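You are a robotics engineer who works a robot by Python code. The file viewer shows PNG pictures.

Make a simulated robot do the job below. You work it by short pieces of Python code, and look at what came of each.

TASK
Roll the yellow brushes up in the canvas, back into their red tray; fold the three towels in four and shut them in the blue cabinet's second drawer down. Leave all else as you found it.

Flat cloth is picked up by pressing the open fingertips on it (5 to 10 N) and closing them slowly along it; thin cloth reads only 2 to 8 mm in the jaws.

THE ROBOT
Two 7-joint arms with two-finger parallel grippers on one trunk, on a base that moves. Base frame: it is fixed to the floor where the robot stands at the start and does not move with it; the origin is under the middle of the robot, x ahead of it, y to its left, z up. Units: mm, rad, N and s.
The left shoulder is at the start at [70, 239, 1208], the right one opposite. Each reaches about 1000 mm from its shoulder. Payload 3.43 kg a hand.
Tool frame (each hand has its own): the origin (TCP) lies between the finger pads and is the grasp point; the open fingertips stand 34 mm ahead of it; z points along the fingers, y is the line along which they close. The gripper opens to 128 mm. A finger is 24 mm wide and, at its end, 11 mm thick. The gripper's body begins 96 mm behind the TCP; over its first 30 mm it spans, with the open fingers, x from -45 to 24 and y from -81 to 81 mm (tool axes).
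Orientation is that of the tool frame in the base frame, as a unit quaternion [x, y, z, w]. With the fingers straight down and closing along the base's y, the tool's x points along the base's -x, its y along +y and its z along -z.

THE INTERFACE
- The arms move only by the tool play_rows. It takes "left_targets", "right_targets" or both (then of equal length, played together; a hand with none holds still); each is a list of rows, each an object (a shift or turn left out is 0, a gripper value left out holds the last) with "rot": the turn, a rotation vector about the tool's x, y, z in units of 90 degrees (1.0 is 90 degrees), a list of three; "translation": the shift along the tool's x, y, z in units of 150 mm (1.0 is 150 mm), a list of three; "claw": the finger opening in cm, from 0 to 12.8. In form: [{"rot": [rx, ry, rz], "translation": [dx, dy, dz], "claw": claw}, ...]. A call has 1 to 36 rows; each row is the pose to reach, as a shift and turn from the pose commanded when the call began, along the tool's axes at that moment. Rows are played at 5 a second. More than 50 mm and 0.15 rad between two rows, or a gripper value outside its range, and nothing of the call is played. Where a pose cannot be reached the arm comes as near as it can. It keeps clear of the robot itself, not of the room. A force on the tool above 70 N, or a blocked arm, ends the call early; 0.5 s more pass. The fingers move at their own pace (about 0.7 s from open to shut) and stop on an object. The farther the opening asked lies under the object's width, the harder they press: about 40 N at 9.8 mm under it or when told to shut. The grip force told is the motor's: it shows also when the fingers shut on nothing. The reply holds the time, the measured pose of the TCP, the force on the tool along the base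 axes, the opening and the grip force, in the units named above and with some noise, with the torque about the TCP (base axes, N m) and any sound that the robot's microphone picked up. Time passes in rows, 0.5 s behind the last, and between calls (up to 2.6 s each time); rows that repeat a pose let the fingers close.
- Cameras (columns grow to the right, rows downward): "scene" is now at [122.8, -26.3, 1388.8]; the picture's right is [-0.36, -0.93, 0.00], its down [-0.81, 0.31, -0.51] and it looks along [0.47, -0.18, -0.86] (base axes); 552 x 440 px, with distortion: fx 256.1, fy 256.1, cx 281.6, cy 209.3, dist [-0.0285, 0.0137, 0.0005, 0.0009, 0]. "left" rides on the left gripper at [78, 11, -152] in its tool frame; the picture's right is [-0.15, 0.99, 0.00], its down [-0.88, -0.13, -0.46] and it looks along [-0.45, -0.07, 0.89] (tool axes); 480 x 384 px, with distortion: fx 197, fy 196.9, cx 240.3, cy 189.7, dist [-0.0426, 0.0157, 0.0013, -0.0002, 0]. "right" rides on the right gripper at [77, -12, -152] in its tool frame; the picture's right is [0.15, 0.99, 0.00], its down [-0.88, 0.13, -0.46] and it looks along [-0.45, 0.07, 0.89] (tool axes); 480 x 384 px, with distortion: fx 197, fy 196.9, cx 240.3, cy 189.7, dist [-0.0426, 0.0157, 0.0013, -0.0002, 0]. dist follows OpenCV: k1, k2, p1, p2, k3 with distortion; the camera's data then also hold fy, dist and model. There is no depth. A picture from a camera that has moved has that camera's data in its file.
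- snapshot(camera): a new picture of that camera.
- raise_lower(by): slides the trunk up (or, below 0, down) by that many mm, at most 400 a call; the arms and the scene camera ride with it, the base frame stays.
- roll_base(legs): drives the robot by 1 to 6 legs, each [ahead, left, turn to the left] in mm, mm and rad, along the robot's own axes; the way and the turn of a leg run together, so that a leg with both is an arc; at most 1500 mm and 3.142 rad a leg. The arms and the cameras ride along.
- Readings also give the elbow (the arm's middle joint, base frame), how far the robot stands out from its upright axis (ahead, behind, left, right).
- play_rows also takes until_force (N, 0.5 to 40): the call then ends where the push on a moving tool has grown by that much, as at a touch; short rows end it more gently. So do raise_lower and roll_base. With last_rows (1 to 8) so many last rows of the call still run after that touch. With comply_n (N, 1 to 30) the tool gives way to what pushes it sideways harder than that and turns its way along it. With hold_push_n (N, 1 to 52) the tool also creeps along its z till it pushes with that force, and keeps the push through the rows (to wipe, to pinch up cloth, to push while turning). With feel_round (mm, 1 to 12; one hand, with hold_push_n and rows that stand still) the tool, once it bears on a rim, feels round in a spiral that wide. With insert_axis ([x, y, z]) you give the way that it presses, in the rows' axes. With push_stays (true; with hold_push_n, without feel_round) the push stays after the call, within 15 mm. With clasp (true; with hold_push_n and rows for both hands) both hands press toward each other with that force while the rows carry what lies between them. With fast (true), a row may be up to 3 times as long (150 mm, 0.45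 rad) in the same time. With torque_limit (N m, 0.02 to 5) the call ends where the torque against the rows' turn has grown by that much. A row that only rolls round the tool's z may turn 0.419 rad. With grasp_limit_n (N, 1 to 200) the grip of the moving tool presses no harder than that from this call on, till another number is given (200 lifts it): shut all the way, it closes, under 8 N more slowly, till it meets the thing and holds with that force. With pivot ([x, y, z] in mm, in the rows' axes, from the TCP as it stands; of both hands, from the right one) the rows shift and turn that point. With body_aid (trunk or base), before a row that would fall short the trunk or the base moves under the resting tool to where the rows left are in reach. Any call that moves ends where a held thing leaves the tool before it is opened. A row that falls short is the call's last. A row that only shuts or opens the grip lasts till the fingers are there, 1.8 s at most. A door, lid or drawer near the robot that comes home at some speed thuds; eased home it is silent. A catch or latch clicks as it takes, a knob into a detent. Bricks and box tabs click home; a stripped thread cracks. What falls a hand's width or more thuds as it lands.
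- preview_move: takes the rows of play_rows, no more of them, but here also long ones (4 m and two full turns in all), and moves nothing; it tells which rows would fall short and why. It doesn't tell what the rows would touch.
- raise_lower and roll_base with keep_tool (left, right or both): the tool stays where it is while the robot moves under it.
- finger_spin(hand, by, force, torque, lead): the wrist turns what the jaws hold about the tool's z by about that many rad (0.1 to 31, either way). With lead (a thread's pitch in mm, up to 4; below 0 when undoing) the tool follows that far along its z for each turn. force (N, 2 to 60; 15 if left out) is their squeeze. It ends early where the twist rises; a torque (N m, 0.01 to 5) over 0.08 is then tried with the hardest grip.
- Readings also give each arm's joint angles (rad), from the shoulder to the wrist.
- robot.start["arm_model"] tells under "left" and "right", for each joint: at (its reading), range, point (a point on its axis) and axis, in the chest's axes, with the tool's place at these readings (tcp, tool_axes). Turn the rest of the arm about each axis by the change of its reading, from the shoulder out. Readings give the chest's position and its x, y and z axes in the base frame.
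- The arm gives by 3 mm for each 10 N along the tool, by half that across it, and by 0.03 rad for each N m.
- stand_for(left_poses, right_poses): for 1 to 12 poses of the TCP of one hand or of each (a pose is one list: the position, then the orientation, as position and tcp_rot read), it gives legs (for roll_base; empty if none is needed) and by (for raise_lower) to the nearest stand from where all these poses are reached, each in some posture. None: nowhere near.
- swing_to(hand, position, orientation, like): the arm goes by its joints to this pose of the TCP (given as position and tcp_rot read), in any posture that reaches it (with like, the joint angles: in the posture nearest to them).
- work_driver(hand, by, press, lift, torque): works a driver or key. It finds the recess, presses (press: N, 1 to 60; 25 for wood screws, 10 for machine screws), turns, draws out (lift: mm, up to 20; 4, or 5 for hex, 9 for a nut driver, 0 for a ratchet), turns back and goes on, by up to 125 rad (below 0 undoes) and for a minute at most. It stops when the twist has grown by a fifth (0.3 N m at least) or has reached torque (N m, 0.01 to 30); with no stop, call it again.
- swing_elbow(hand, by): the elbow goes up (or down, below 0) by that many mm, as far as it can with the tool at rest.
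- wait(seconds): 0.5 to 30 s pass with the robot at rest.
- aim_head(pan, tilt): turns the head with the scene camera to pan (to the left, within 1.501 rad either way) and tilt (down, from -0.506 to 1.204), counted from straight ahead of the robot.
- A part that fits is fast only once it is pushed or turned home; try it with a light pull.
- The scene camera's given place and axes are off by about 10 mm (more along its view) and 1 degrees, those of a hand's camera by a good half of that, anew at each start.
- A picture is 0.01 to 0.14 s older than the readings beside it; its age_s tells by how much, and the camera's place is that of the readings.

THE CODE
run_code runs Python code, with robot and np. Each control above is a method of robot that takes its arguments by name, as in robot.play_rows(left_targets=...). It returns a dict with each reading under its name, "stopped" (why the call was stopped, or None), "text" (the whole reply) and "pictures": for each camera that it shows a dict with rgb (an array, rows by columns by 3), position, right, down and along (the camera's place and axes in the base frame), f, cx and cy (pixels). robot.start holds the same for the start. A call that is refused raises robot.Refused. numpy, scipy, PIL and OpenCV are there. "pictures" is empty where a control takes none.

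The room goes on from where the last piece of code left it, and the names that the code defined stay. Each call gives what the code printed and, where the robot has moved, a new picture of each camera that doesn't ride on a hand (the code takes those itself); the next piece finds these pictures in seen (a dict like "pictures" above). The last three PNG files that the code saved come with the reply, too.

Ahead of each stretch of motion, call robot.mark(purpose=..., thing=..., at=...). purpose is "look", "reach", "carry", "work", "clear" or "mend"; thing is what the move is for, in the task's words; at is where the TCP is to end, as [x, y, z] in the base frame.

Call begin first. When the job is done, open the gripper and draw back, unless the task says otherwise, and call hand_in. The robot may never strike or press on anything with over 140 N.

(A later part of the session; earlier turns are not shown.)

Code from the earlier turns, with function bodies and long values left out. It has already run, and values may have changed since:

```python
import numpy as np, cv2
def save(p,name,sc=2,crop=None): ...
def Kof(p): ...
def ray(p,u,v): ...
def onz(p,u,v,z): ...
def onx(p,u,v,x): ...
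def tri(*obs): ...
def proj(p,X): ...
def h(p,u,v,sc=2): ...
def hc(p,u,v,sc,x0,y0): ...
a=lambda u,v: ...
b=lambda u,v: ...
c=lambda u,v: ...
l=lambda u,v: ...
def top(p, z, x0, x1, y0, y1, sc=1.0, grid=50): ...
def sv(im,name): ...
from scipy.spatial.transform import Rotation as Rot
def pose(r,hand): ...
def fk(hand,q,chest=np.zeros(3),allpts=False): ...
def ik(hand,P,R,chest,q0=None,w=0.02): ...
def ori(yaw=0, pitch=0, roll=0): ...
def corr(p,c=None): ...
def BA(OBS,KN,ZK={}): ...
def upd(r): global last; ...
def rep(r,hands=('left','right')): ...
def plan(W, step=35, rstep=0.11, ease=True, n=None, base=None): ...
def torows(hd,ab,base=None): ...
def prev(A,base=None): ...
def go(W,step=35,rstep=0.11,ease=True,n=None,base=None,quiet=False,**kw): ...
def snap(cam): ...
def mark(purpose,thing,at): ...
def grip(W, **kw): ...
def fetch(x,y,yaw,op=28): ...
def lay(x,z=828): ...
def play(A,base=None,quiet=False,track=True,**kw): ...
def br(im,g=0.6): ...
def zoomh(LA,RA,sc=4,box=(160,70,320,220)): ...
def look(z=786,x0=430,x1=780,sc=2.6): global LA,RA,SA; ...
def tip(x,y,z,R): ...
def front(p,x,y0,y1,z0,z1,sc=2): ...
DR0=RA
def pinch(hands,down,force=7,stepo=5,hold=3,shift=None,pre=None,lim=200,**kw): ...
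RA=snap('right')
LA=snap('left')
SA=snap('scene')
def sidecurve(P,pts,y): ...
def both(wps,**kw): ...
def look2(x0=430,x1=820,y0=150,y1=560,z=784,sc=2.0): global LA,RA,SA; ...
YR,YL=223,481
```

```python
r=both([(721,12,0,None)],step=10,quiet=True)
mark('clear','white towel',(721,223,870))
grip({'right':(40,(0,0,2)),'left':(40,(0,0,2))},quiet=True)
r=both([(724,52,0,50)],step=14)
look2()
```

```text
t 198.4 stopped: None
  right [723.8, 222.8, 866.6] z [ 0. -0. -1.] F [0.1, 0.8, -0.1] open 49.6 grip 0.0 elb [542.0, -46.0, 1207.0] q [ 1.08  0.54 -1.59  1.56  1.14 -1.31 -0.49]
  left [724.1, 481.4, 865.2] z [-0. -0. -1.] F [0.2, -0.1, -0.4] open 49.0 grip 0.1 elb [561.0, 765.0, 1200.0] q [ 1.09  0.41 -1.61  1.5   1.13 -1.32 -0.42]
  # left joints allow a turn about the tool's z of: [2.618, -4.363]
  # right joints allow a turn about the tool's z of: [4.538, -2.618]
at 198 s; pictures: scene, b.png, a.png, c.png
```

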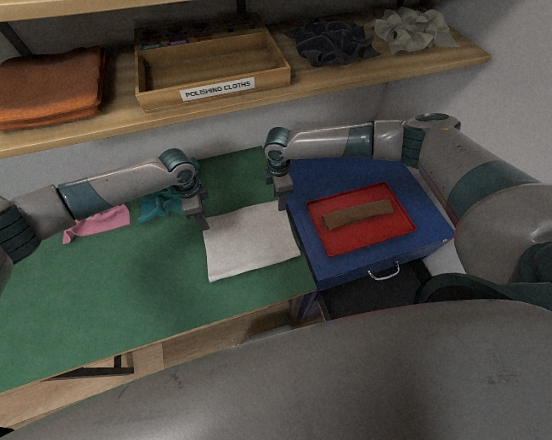

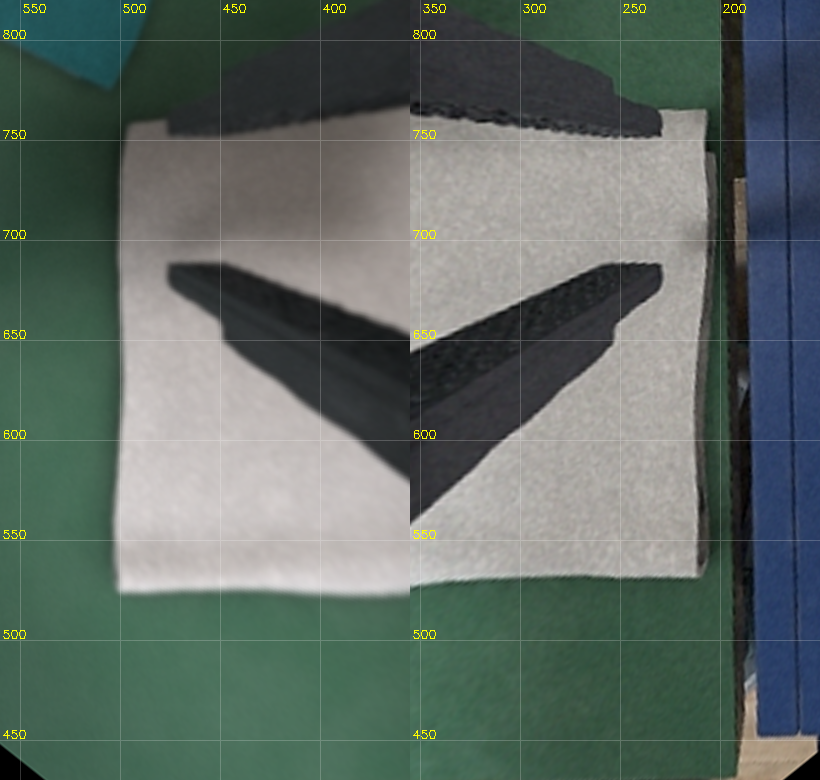

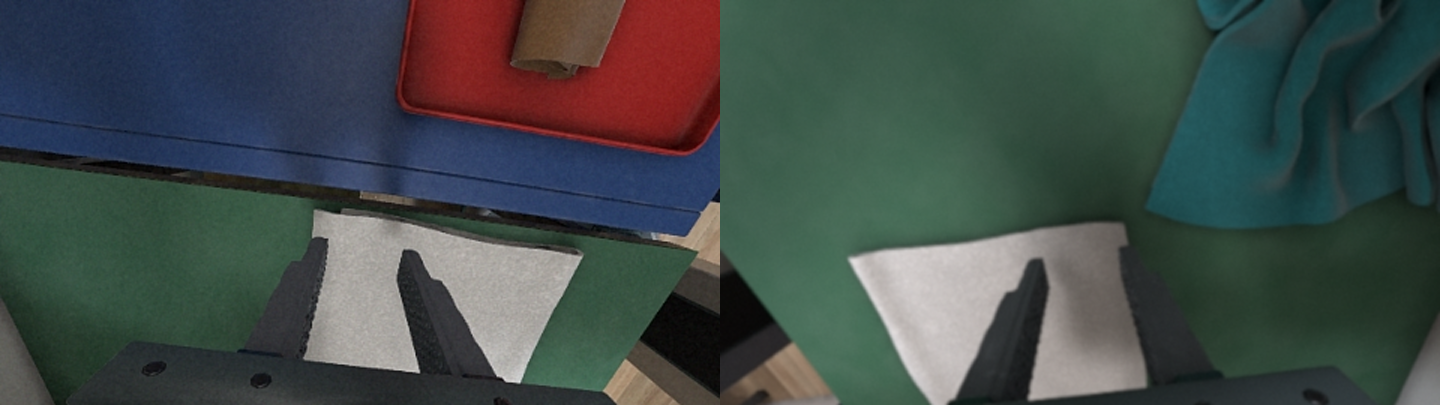

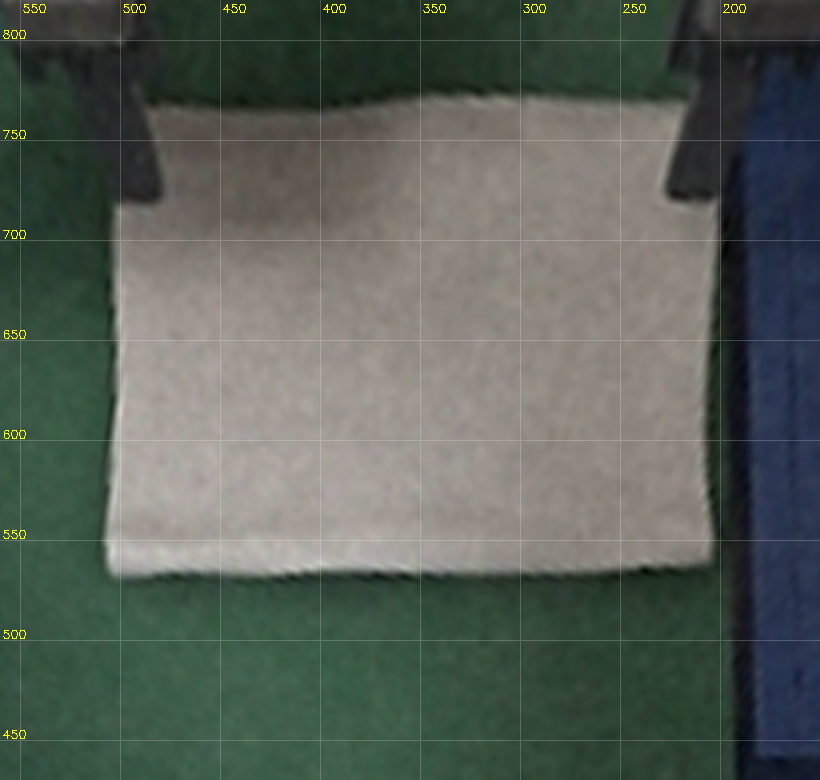

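```python
ZT=780.5
def tilt(R,n,deg):
    # lean the tool so that the fingers point toward the level direction n
    ax=np.cross([0,0,-1.],[n[0],n[1],0]);ax/=np.linalg.norm(ax)
    return Rot.from_rotvec(ax*np.radians(deg)).as_matrix()@R
def edgepose(E,n,yaw,o,t,gap=3,up=0,z0=None,d=None):
    n=np.array([n[0],n[1],0.]);n/=np.linalg.norm(n);R=tilt(ori(yaw),n,t);a=np.radians(t)
    M=np.array([E[0],E[1],(ZT if z0 is None else z0)+11*np.sin(a)+o/2*np.sin(a)+up])+n*((o/2*np.cos(a)-gap) if d is None else d)
    return M-34*R[:,2],R
def pinch_edge(S,o0,t0,t1,force=7,n=7,olast=12,lim=200,z0=None):
    # S: hand -> (E, inward, yaw)
    A={}
    for hd,(E,nn,yaw) in S.items():
        d=o0/2*np.cos(np.radians(t0))-3
        rows=[edgepose(E,nn,yaw,o0,t0,up=u,z0=z0)+(None,) for u in(2,0,-0.5,-0.5)]
        for i in range(1,n+1):
            o=o0+(olast-o0)*i/n;t=t0+(t1-t0)*i/n
            rows.append(edgepose(E,nn,yaw,o,t,up=-0.5,d=d+0.3*i,z0=z0)+(o,))
        rows+=[rows[-1][:2]+(0,)]*2
        A[hd]=rows
    return play(A,hold_push_n=force,grasp_limit_n=lim)
S2={'right':((551,502),(0,-1),0),'left':((722,499),(0,-1),-180)}
mark('reach','white towel',edgepose(*S2['right'],46,7)[0])
pr,Rr=edgepose(*S2['right'],46,7,up=9);pl,Rl=edgepose(*S2['left'],46,7,up=9)
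A=plan({'right':[((630,330,868),ori(45),46),(pr+[0,-8,26],Rr),(pr,Rr)],
        'left':[((724,481,866),ori(-135),46),(pl+[0,0,26],Rl),(pl,Rl)]},step=38,rstep=0.125)
pv=prev(A)
if 'every row' in pv['text']: r=play(A)
RA=snap('right');LA=snap('left');SA=snap('scene');save(RA,'a.png',2);save(LA,'b.png',2)
```

```text
17 rows: every row is in reach
t 203.0 stopped: None
  right [550.9, 486.3, 827.5] z [-0.01 -0.12 -0.99] F [-0.2, 0.2, 0.5] open 46.6 grip 0.1 elb [494.0, 181.0, 1073.0] q [ 0.74 -0.01 -1.47  1.53  0.72 -1.74  1.47]
  left [721.2, 483.5, 826.2] z [-0.01 -0.12 -0.99] F [0.6, 0.0, 0.8] open 45.9 grip 0.0 elb [564.0, 773.0, 1211.0] q [ 1.13  0.43 -1.78  1.45  1.25 -1.04 -2.03]
  # left joints allow a turn about the tool's z of: [1.047, -5.585]
  # right joints allow a turn about the tool's z of: [1.92, -4.887]
at 203 s; pictures: scene, a.png, b.png
```

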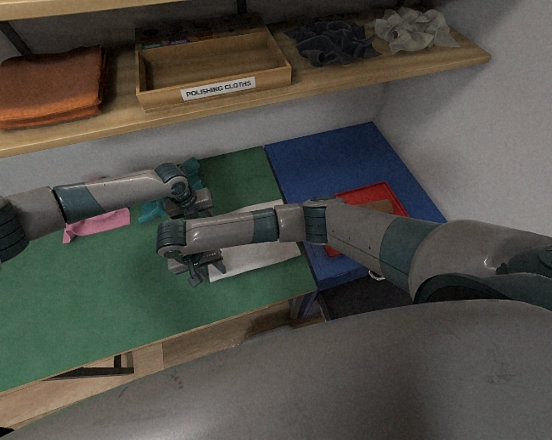

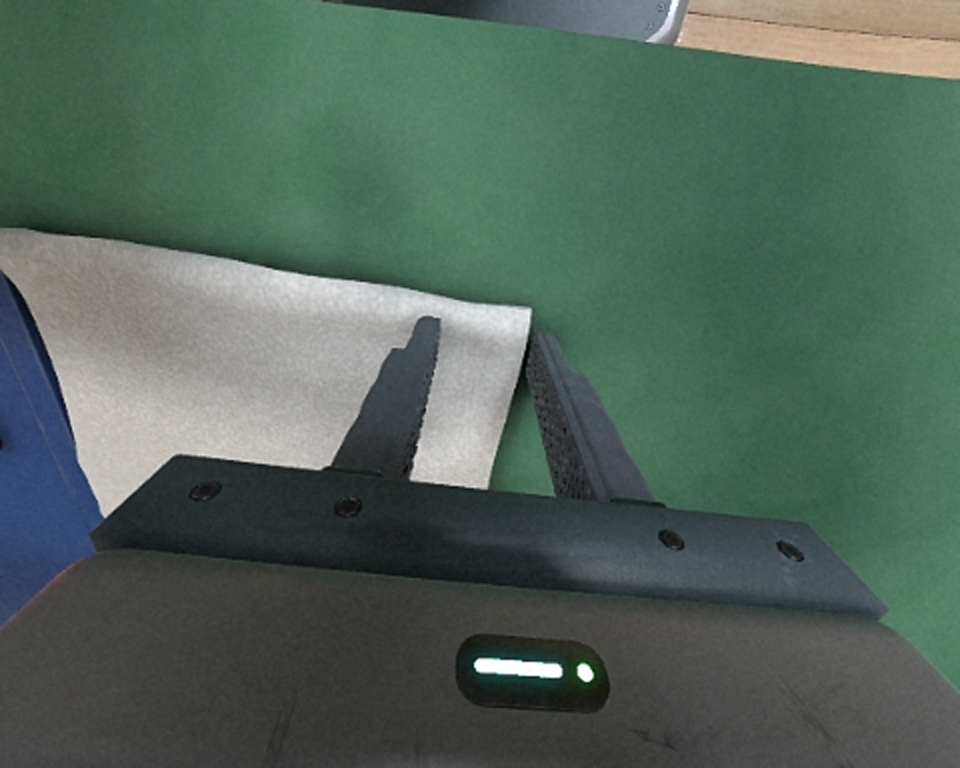

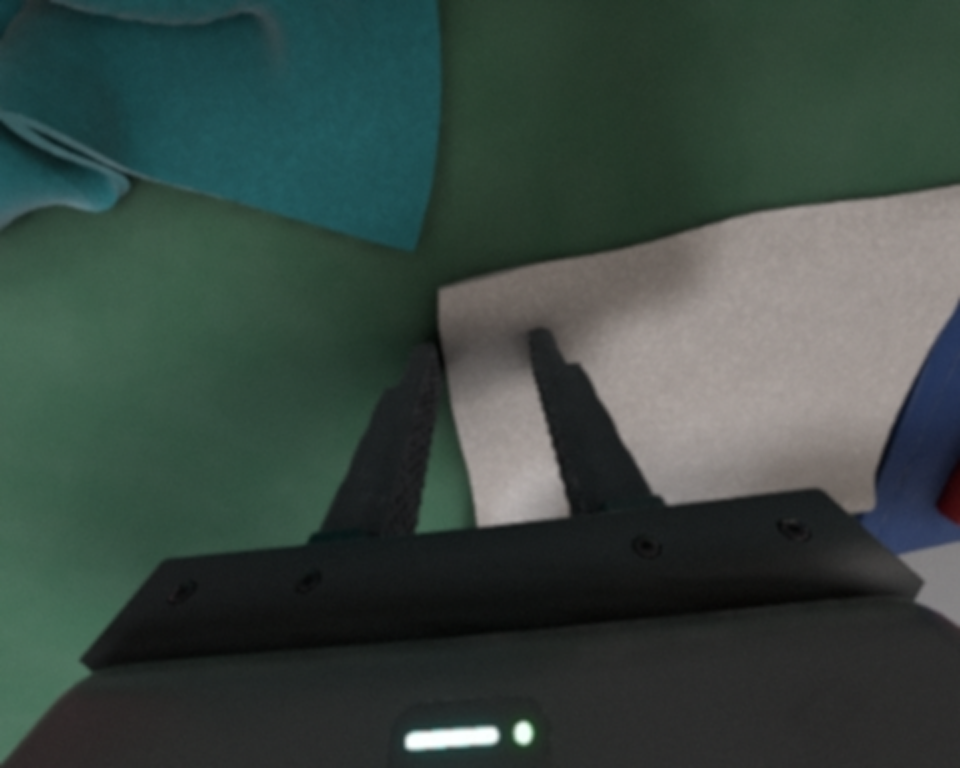

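```python
mark('work','white towel',(551,484,818))
r=pinch_edge(S2,46,7,14)
RA=snap('right');LA=snap('left');SA=snap('scene');sv(zoomh(LA,RA),'a.png')
```

```text
t 206.2 stopped: None
  right [550.2, 488.6, 818.3] z [ 0.   -0.25 -0.97] F [1.0, -2.3, 8.9] open 8.8 grip 40.2 elb [492.0, 214.0, 1077.0] q [ 0.74 -0.08 -1.51  1.41  0.71 -1.81  1.47]
  left [722.1, 484.7, 817.7] z [ 0.   -0.25 -0.97] F [0.1, 0.6, 7.1] open 8.8 grip 25.7 elb [548.0, 793.0, 1197.0] q [ 1.08  0.48 -1.73  1.43  1.31 -0.93 -2.14]
  # left joints allow a turn about the tool's z of: [0.873, -5.585]
  # right joints allow a turn about the tool's z of: [1.745, -4.712]
at 206 s; pictures: scene, a.png
```

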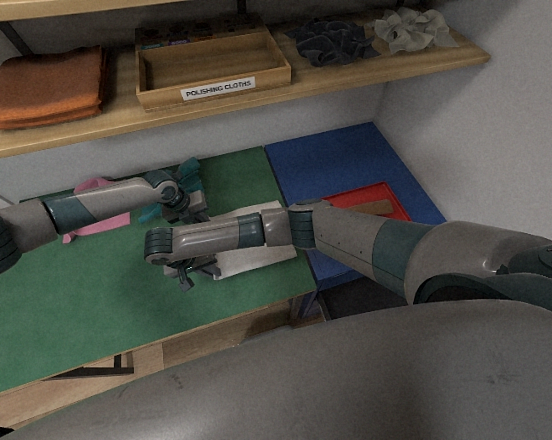

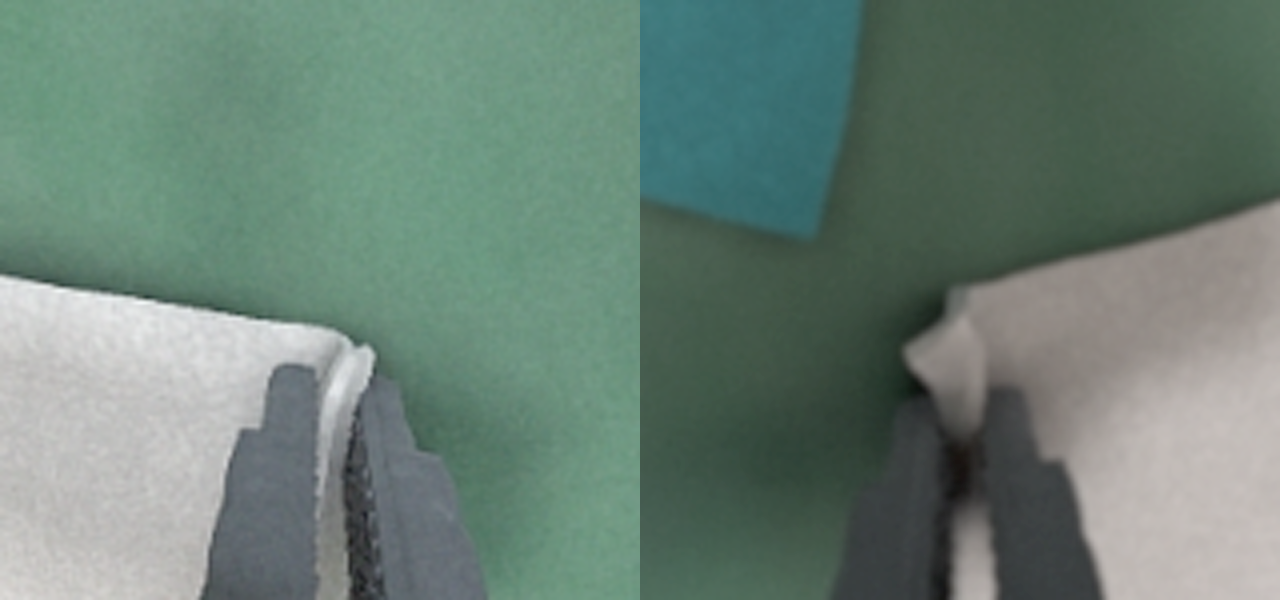

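```python
def flip(wps,XR,XL,dyr=0,dyl=0,**kw):
    W={}
    for hd,yaw,x,dy in(('right',0,XR,dyr),('left',-180,XL,dyl)):
        W[hd]=[]
        for y,hh,t,c in wps:
            R=tilt(ori(yaw),(0,-1),t);W[hd].append((np.array([x,y+dy,ZT+hh])-34*R[:,2],R,c))
    A=plan(W,**kw);pv=prev(A)
    if 'every row' in pv['text']: return play(A)
mark('work','white towel',(551,272,830))
r=flip([(468,36,12,None),(432,74,9,None),(385,86,6,None),(330,70,3,None),(292,42,0,None)],551,722,step=18)
def look3(x0=470,x1=830,y0=150,y1=520,z=784,sc=2.2):
    global RA,LA,SA
    RA=snap('right');LA=snap('left');SA=snap('scene')
    xm=(x0+x1)/2
    sv(np.hstack([np.vstack([top(LA,z,xm,x1,y0,y1,sc),top(RA,z,x0,xm,y0,y1,sc)]),top(SA,z,x0,x1,y0,y1,sc)]),'b.png')
    sv(np.hstack([cv2.resize(P['rgb'][:270],None,fx=1.5,fy=1.5,interpolation=cv2.INTER_CUBIC) for P in(RA,LA)]),'a.png')
look3(sc=2)
```

```text
17 rows: every row is in reach
t 211.1 stopped: None
  right [550.1, 291.5, 851.9] z [-0.    0.01 -1.  ] F [0.7, 0.2, 0.6] open 7.1 grip 34.8 elb [487.0, -40.0, 1123.0] q [ 0.82  0.52 -1.52  1.99  0.84 -1.53  1.47]
  left [721.5, 292.1, 851.0] z [ 0.    0.01 -1.  ] F [-0.4, 0.0, -0.6] open 8.2 grip 22.8 elb [592.0, 580.0, 1212.0] q [ 1.16 -0.03 -1.79  1.14  1.26 -1.24 -1.88]
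  # left joints allow a turn about the tool's z of: [1.047, -5.411]
  # right joints allow a turn about the tool's z of: [2.269, -5.061]
at 211 s; pictures: scene, b.png, a.png
```

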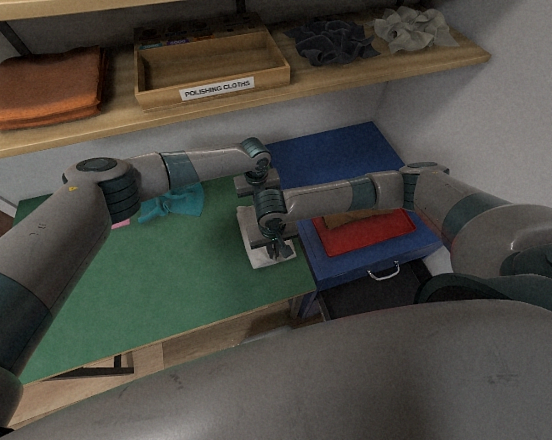

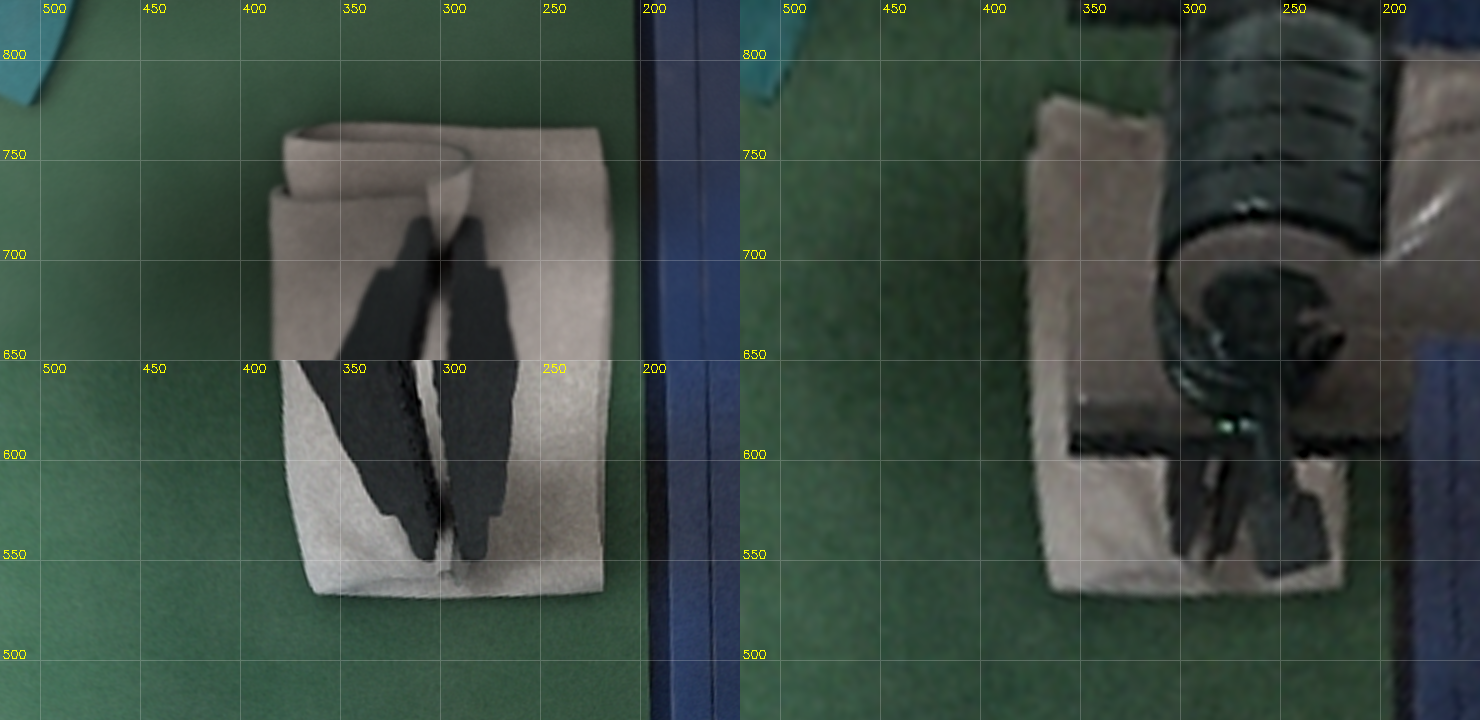

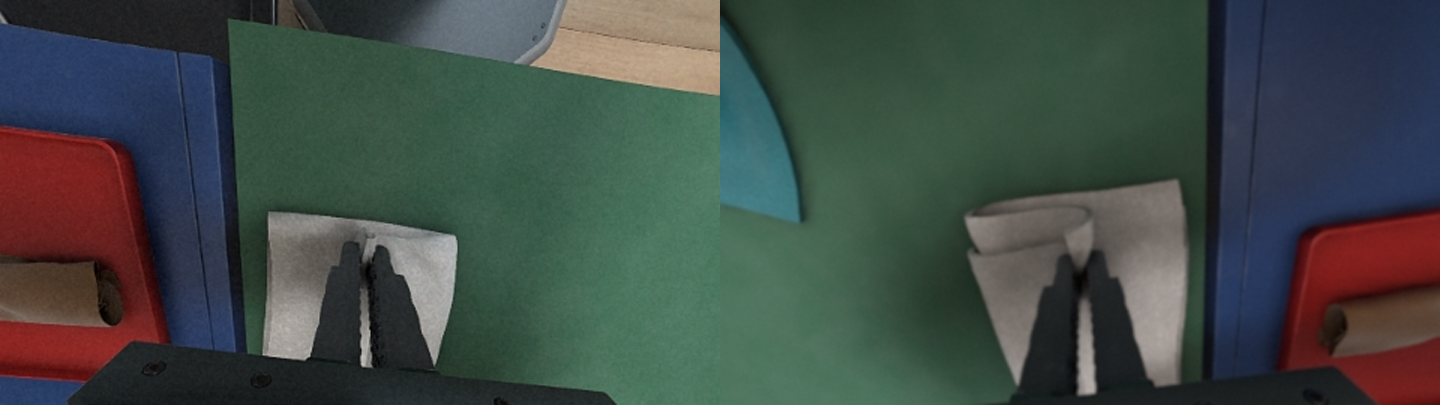

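```python
r=flip([(274,30,0,None),(262,20,0,None)],550,722,step=12)
mark('clear','white towel',(550,262,880))
grip({'right':(48,(0,0,3)),'left':(48,(0,0,3))},quiet=True)
r=flip([(258,66,0,55)],550,722,step=16)
look3(sc=2)
```

```text
5 rows: every row is in reach
t 212.6 stopped: None
  right [549.9, 263.0, 831.7] z [-0.    0.01 -1.  ] F [1.6, 2.3, 2.8] open 7.1 grip 34.6 elb [471.0, -64.0, 1124.0] q [ 0.79  0.58 -1.52  1.97  0.82 -1.47  1.42]
  left [721.7, 262.5, 834.9] z [-0.  0. -1.] F [-1.1, 0.8, 1.1] open 8.2 grip 22.4 elb [581.0, 545.0, 1200.0] q [ 1.13 -0.11 -1.78  1.    1.26 -1.21 -1.93]
  # left joints allow a turn about the tool's z of: [1.047, -5.236]
  # right joints allow a turn about the tool's z of: [2.793, -5.061]
5 rows: every row is in reach
t 215.3 stopped: None
  right [549.3, 257.6, 878.0] z [ 0.  0. -1.] F [0.2, 0.4, -0.3] open 54.1 grip 0.0 elb [482.0, -72.0, 1144.0] q [ 0.84  0.61 -1.5   2.08  0.88 -1.55  1.46]
  left [722.3, 257.7, 880.2] z [-0.  0. -1.] F [0.6, -0.3, -0.3] open 54.1 grip 0.1 elb [593.0, 554.0, 1224.0] q [ 1.19 -0.09 -1.75  1.1   1.28 -1.28 -1.88]
  # left joints allow a turn about the tool's z of: [1.047, -5.236]
  # right joints allow a turn about the tool's z of: [2.094, -5.061]
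at 215 s; pictures: scene, b.png, a.png
```

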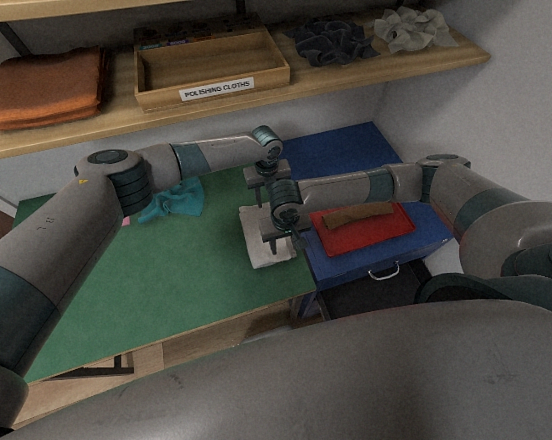

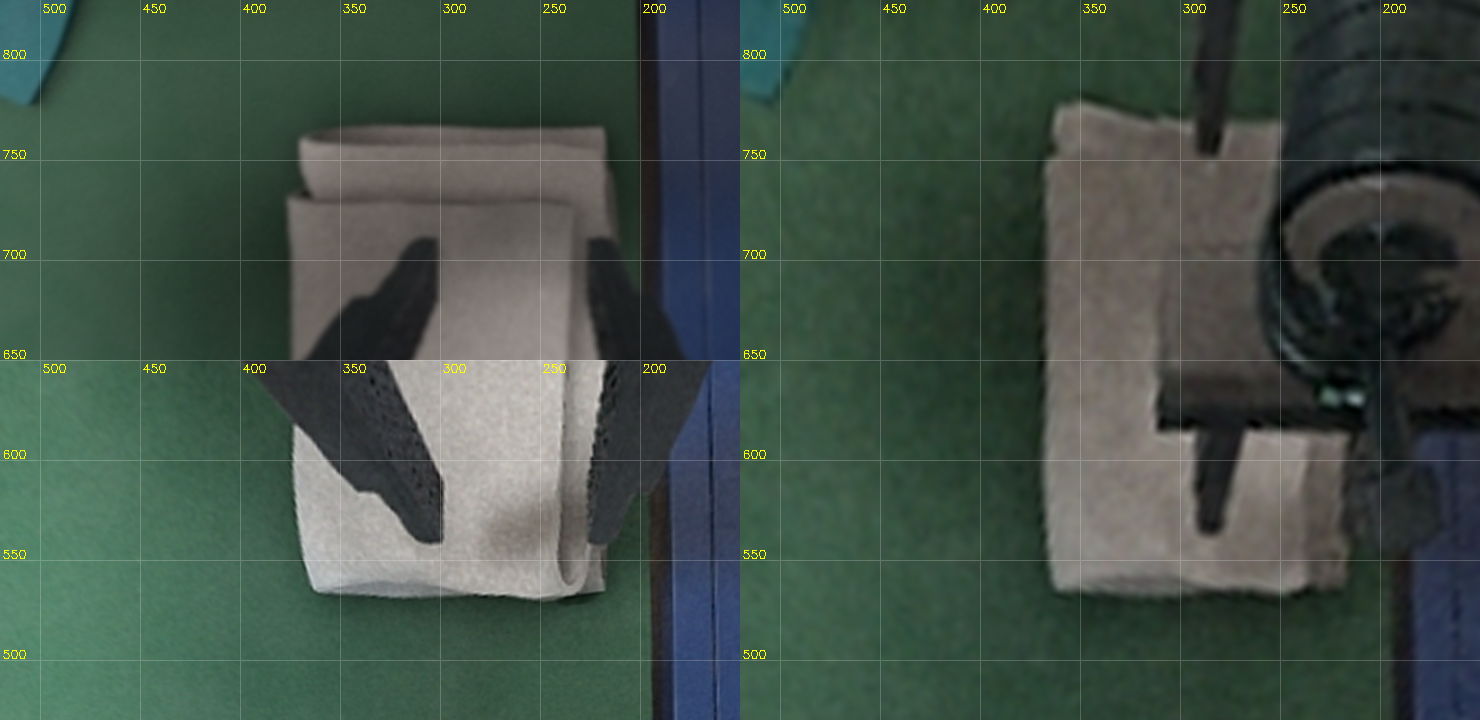

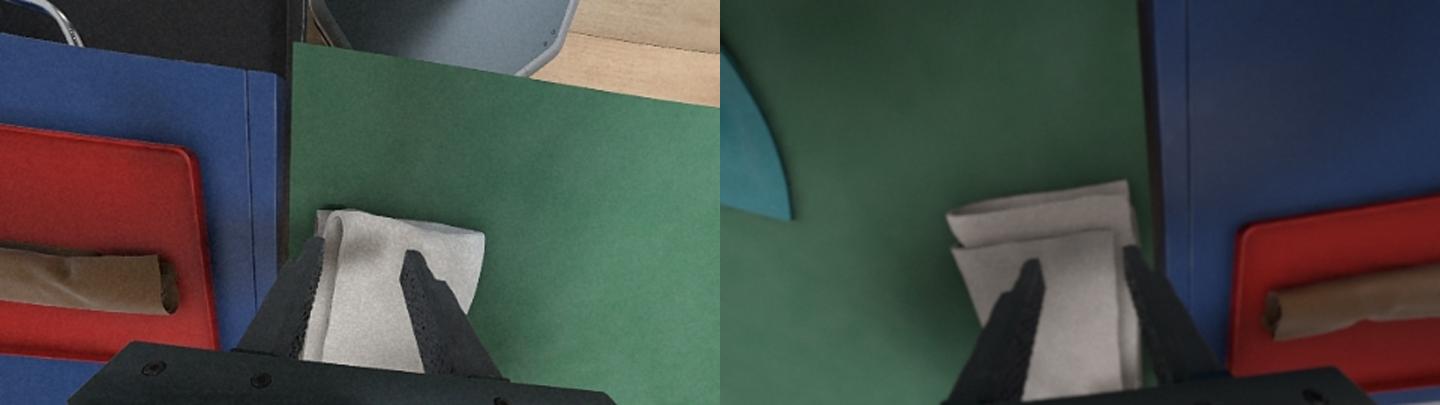

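```python
S3={'right':((532,296),(1,0),90)}
pr,Rr=edgepose(*S3['right'],58,11,up=14)
mark('reach','white towel',pr)
A=plan({'right':[((545,280,878),ori(50),58),(pr+[0,0,30],Rr),(pr,Rr)],
        'left':[((690,420,885),ori(-140),50),((655,545,882),ori(-100)),((650,570,880),ori(-90))]},step=40,rstep=0.125)
pv=prev(A)
if 'every row' in pv['text']: r=play(A)
RA=snap('right');SA=snap('scene');save(RA,'a.png',2);sv(top(SA,792,470,830,150,520,2),'b.png')
sv(np.vstack([br(top(DR0,z,150,500,-350,220,1.5),0.45) for z in(480,600)]),'c.png')
```

```text
18 rows: every row is in reach
t 220.1 stopped: None
  right [550.2, 297.1, 834.2] z [ 0.19 -0.   -0.98] F [-0.1, 0.7, 0.4] open 56.8 grip 0.0 elb [537.0, -22.0, 1175.0] q [ 1.03  0.47 -1.93  2.04  0.64 -1.35  0.23]
  left [649.8, 570.2, 879.6] z [-0. -0. -1.] F [0.5, -0.3, -0.2] open 51.0 grip 0.2 elb [510.0, 866.0, 1212.0] q [ 1.06  0.67 -1.62  1.83  1.07 -1.33 -0.34]
  # left joints allow a turn about the tool's z of: [2.793, -4.014]
  # right joints allow a turn about the tool's z of: [4.363, -3.84]
at 220 s; pictures: scene, a.png, b.png, c.png
```

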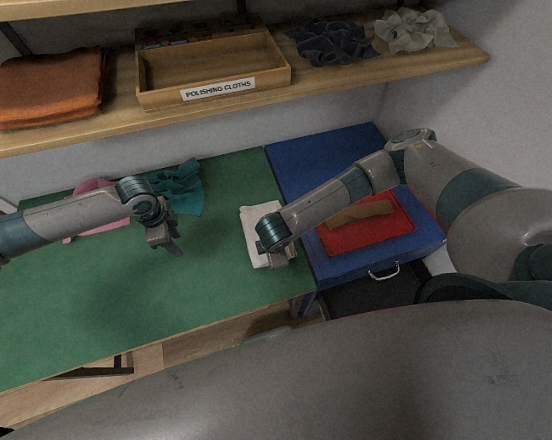

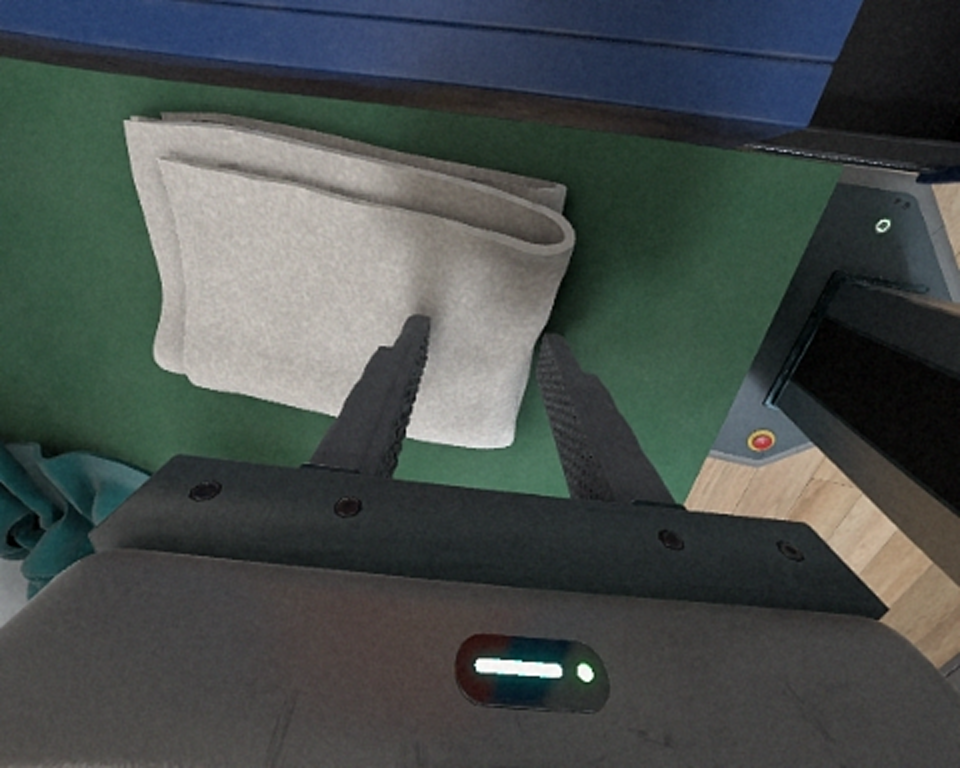

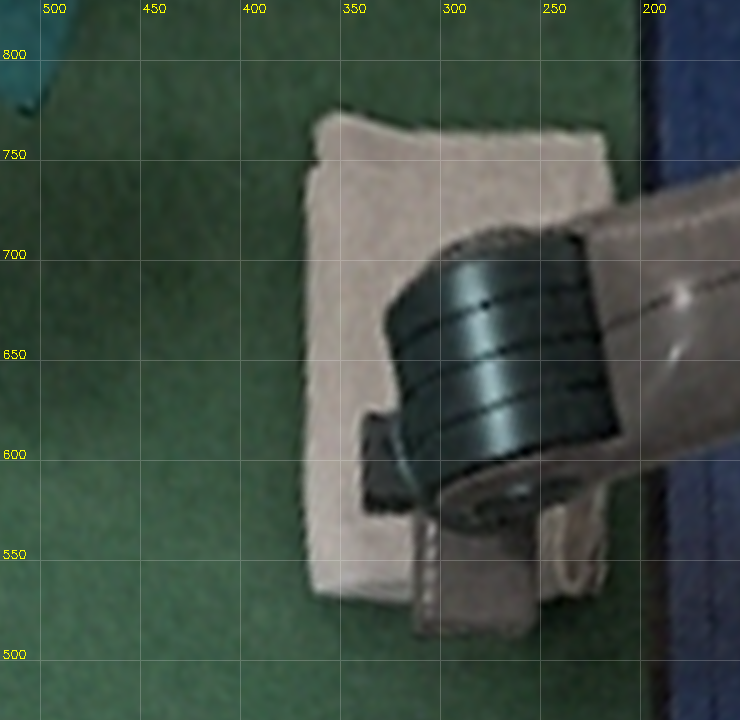

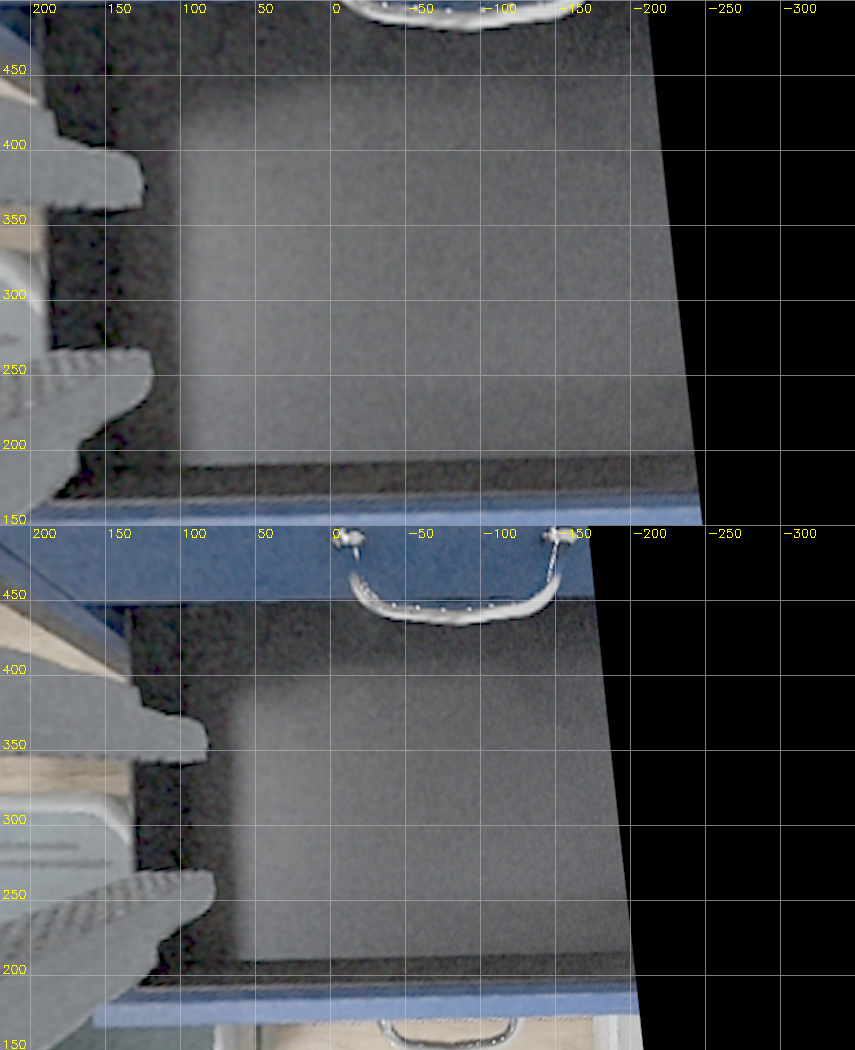

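```python
mark('work','white towel',(545,296,822))
S3={'right':((531,296),(1,0),90)}
r=pinch_edge(S3,58,11,22,olast=24,force=8)
RA=snap('right');SA=snap('scene');save(RA,'a.png',2)
```

```text
t 223.3 stopped: None
  right [546.5, 297.2, 820.4] z [ 0.38  0.   -0.93] F [-0.1, -0.3, 9.6] open 15.3 grip 40.3 elb [518.0, -19.0, 1146.0] q [ 0.94  0.46 -1.97  2.06  0.35 -1.44  0.34]
  # right joints allow a turn about the tool's z of: [4.363, -3.84]
at 224 s; pictures: scene, a.png
```

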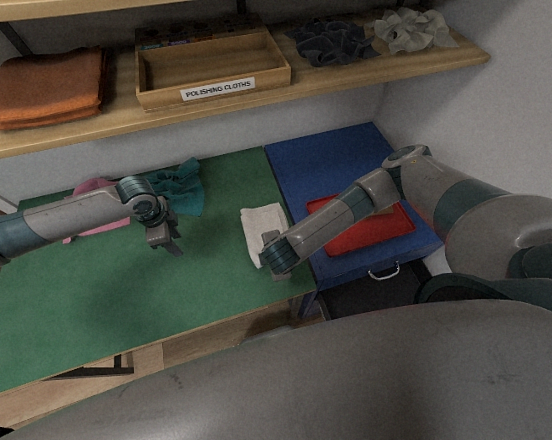

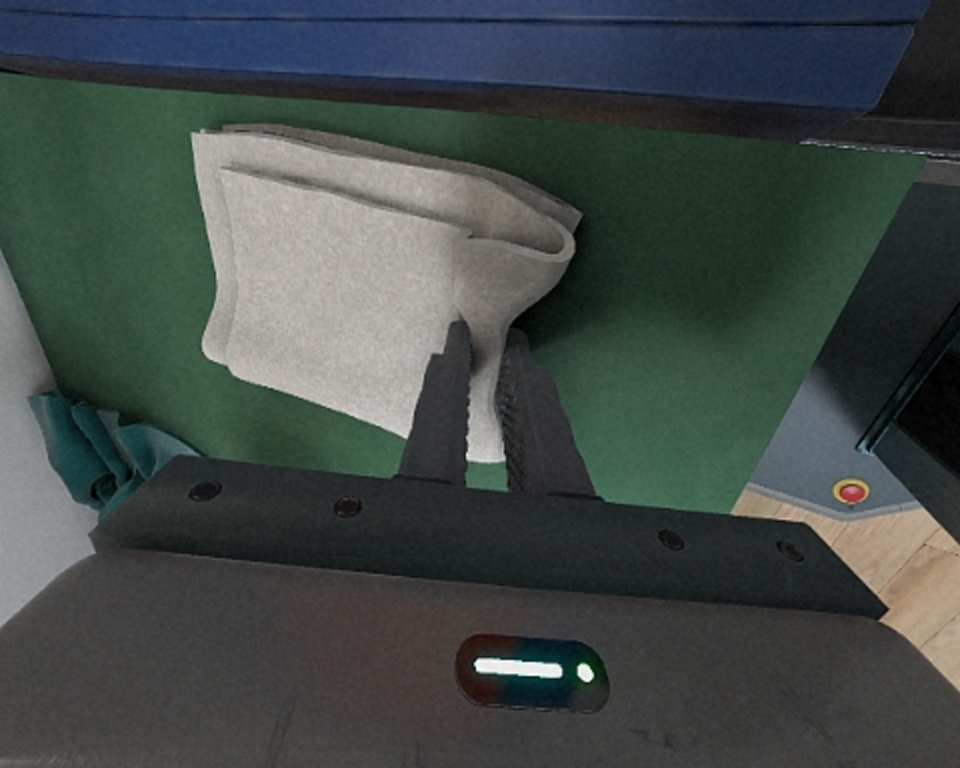

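```python
mark('carry','white towel',(300,60,530))
r=go({'right':[(tip(562,296,840,ori(90,16)),ori(90,16)),(tip(580,296,995,ori(80,5)),ori(80,5))]},step=26)
RA=snap('right');LA=snap('left');SA=snap('scene');save(RA,'a.png',2);save(LA,'b.png',2)
```

```text
t 226.9 stopped: None
  right [576.9, 295.6, 1026.0] z [ 0.08 -0.   -1.  ] F [-0.4, 0.3, -0.7] open 12.2 grip 39.0 elb [573.0, -42.0, 1275.0] q [ 1.28  0.53 -1.63  2.24  1.16 -1.58  0.33]
  # right joints allow a turn about the tool's z of: [2.793, -3.491]
at 228 s; pictures: scene, a.png, b.png
```

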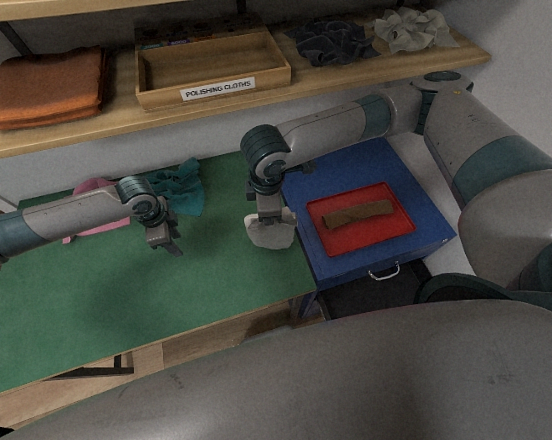

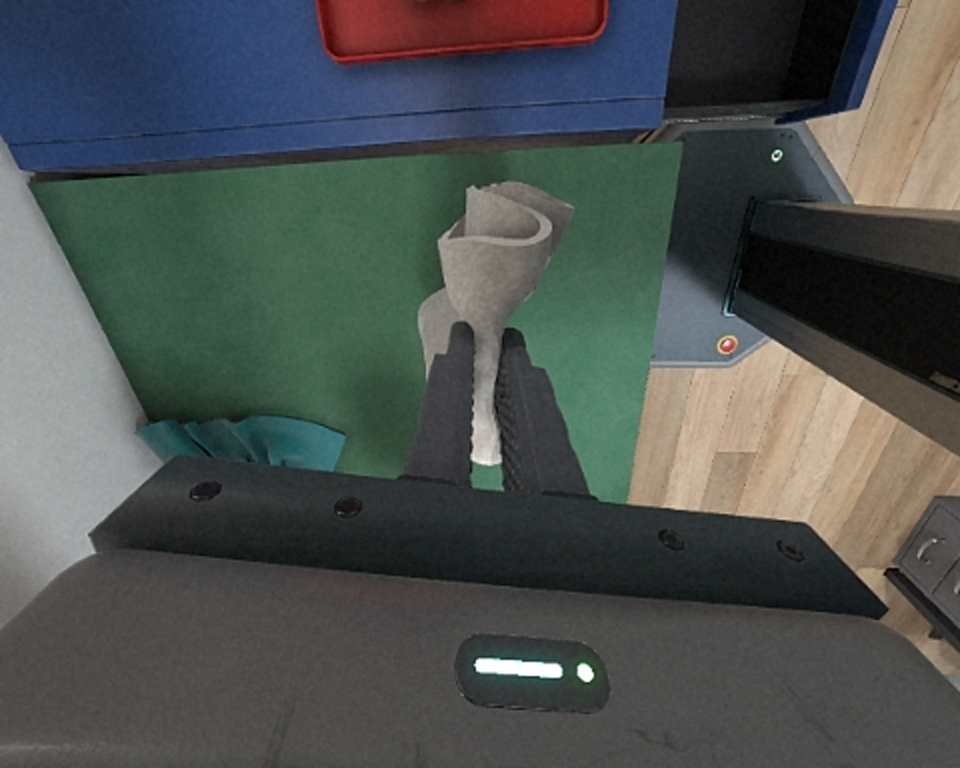

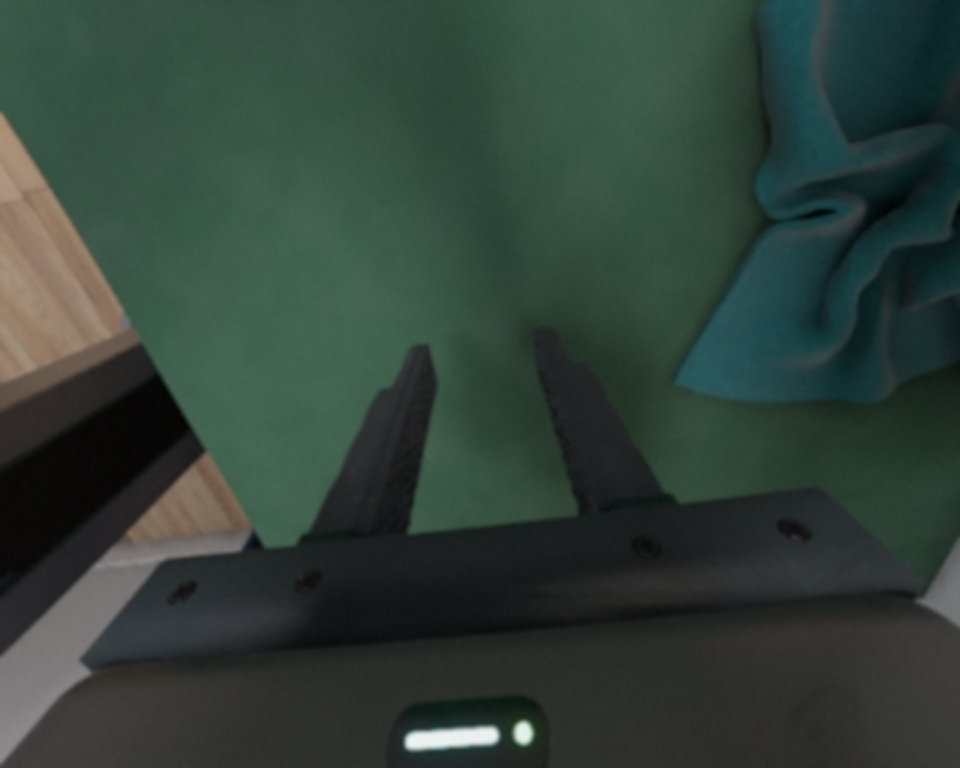

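```python
save(SA,'c.png',9,(225,180,315,265))
r=upd(robot.roll_base(legs=[[0,156,0.003]]));print(r['stopped'],r['chest position'],r['right_position'],r['right_opening'])
R0=ori(0)
A=plan({'right':[((500,250,1035),ori(50)),((350,30,1020),ori(10)),((300,-70,870),R0),((298,-95,790),R0)]},step=38)
pv=prev(A)
if 'every row' in pv['text']: r=play(A)
RA=snap('right');SA=snap('scene');sv(br(cv2.resize(RA['rgb'],None,fx=2,fy=2,interpolation=cv2.INTER_CUBIC),0.7),'a.png');save(SA,'b.png',5,(300,220,480,340))
```

```text
None [137.7, 541.1, 1387.8] [577.1, 452.6, 1025.3] 12.2
24 rows: right hand would fall short: row 9, 10, 11, 12, 13, 14 (row 9: joint 4 at its end (1 is at the shoulder); short by 11.0 mm and 0.035 rad; another posture of the arm reaches the last pose; with body_aid the robot looks for a place from which the rows are in reach)
at 234 s; pictures: scene, c.png, a.png, b.png
```

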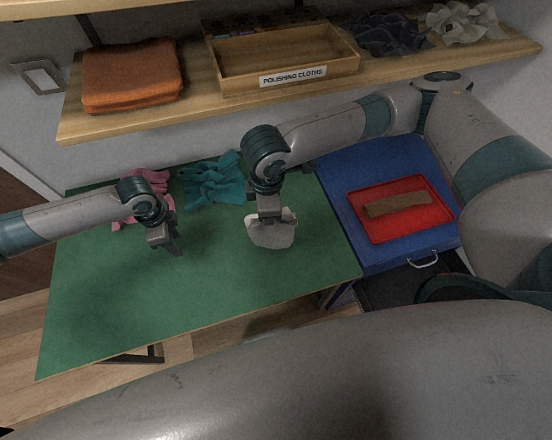

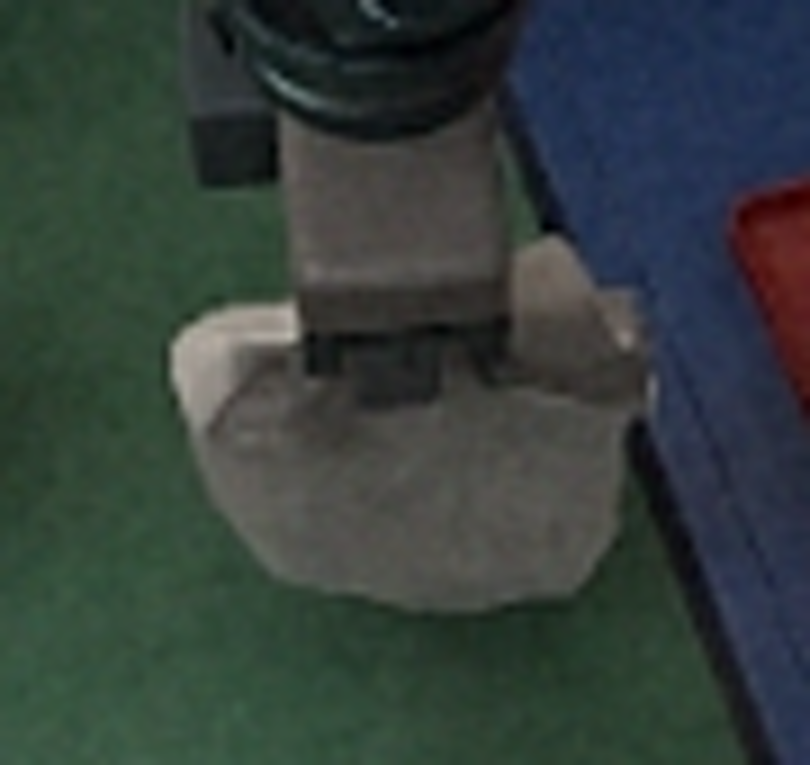

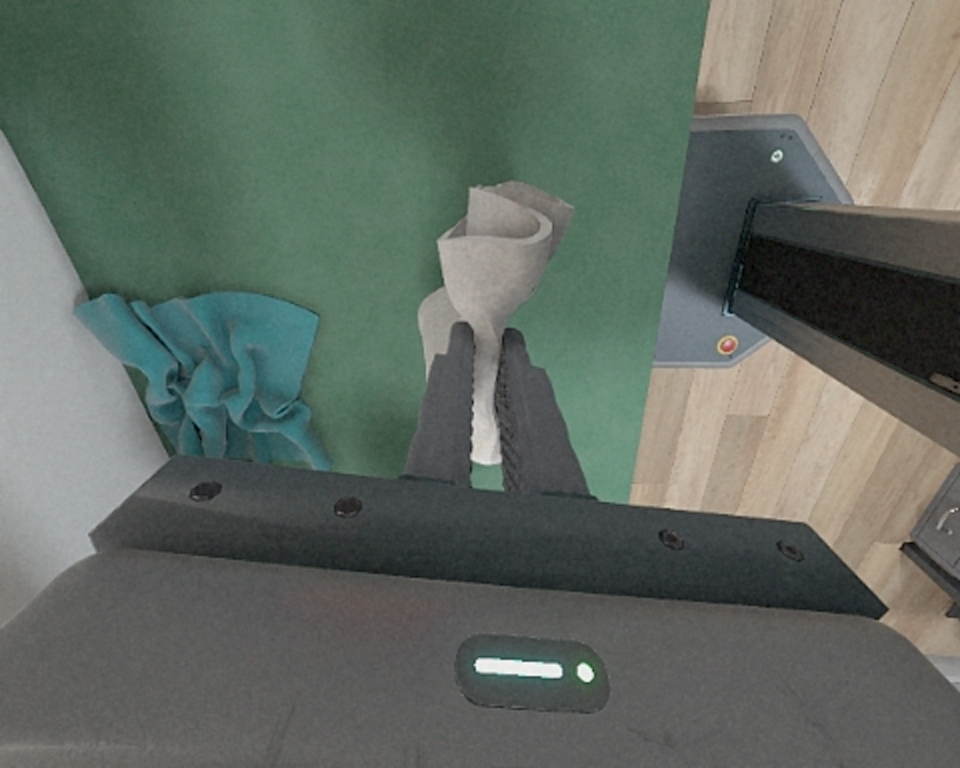

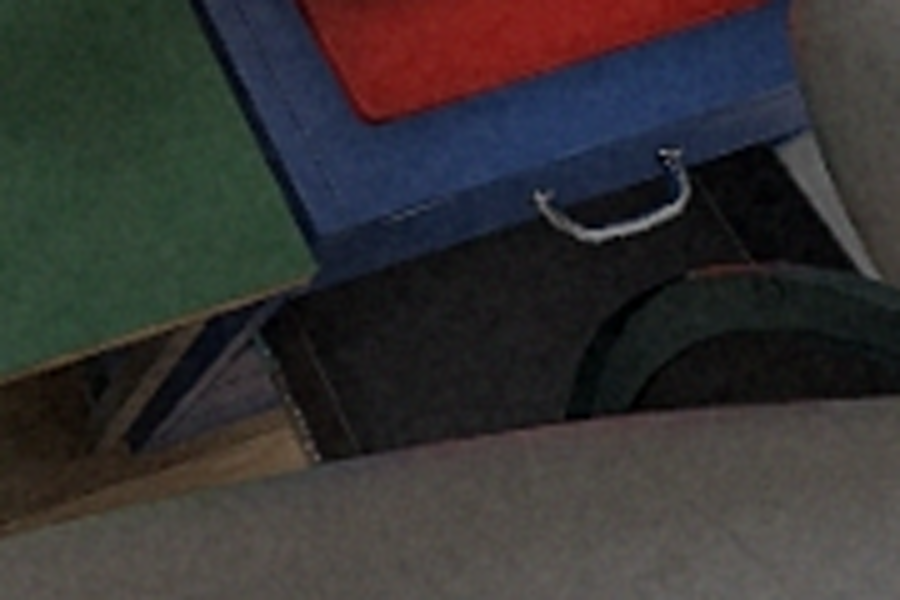

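```python
A=plan({'right':[((548,260,1040),ori(55)),((485,90,1040),ori(30)),((380,-60,1005),ori(8)),((305,-92,880),R0),((298,-98,790),R0)]},step=40)
pv=prev(A)
if 'every row' in pv['text']: r=play(A)
RA=snap('right');SA=snap('scene');sv(br(cv2.resize(RA['rgb'],None,fx=2,fy=2,interpolation=cv2.INTER_CUBIC),0.6),'a.png');save(SA,'b.png',5,(300,220,480,340))
```

```text
25 rows: every row is in reach
t 239.8 stopped: None
  right [298.2, -98.6, 790.3] z [-0.   -0.01 -1.  ] F [0.4, 0.1, -0.1] open 11.2 grip 34.7 elb [216.0, -126.0, 1355.0] q [ 0.93  1.57 -2.26  1.75  0.93 -0.31  0.67]
  # right joints allow a turn about the tool's z of: [2.269, -3.665]
at 241 s; pictures: scene, a.png, b.png
```

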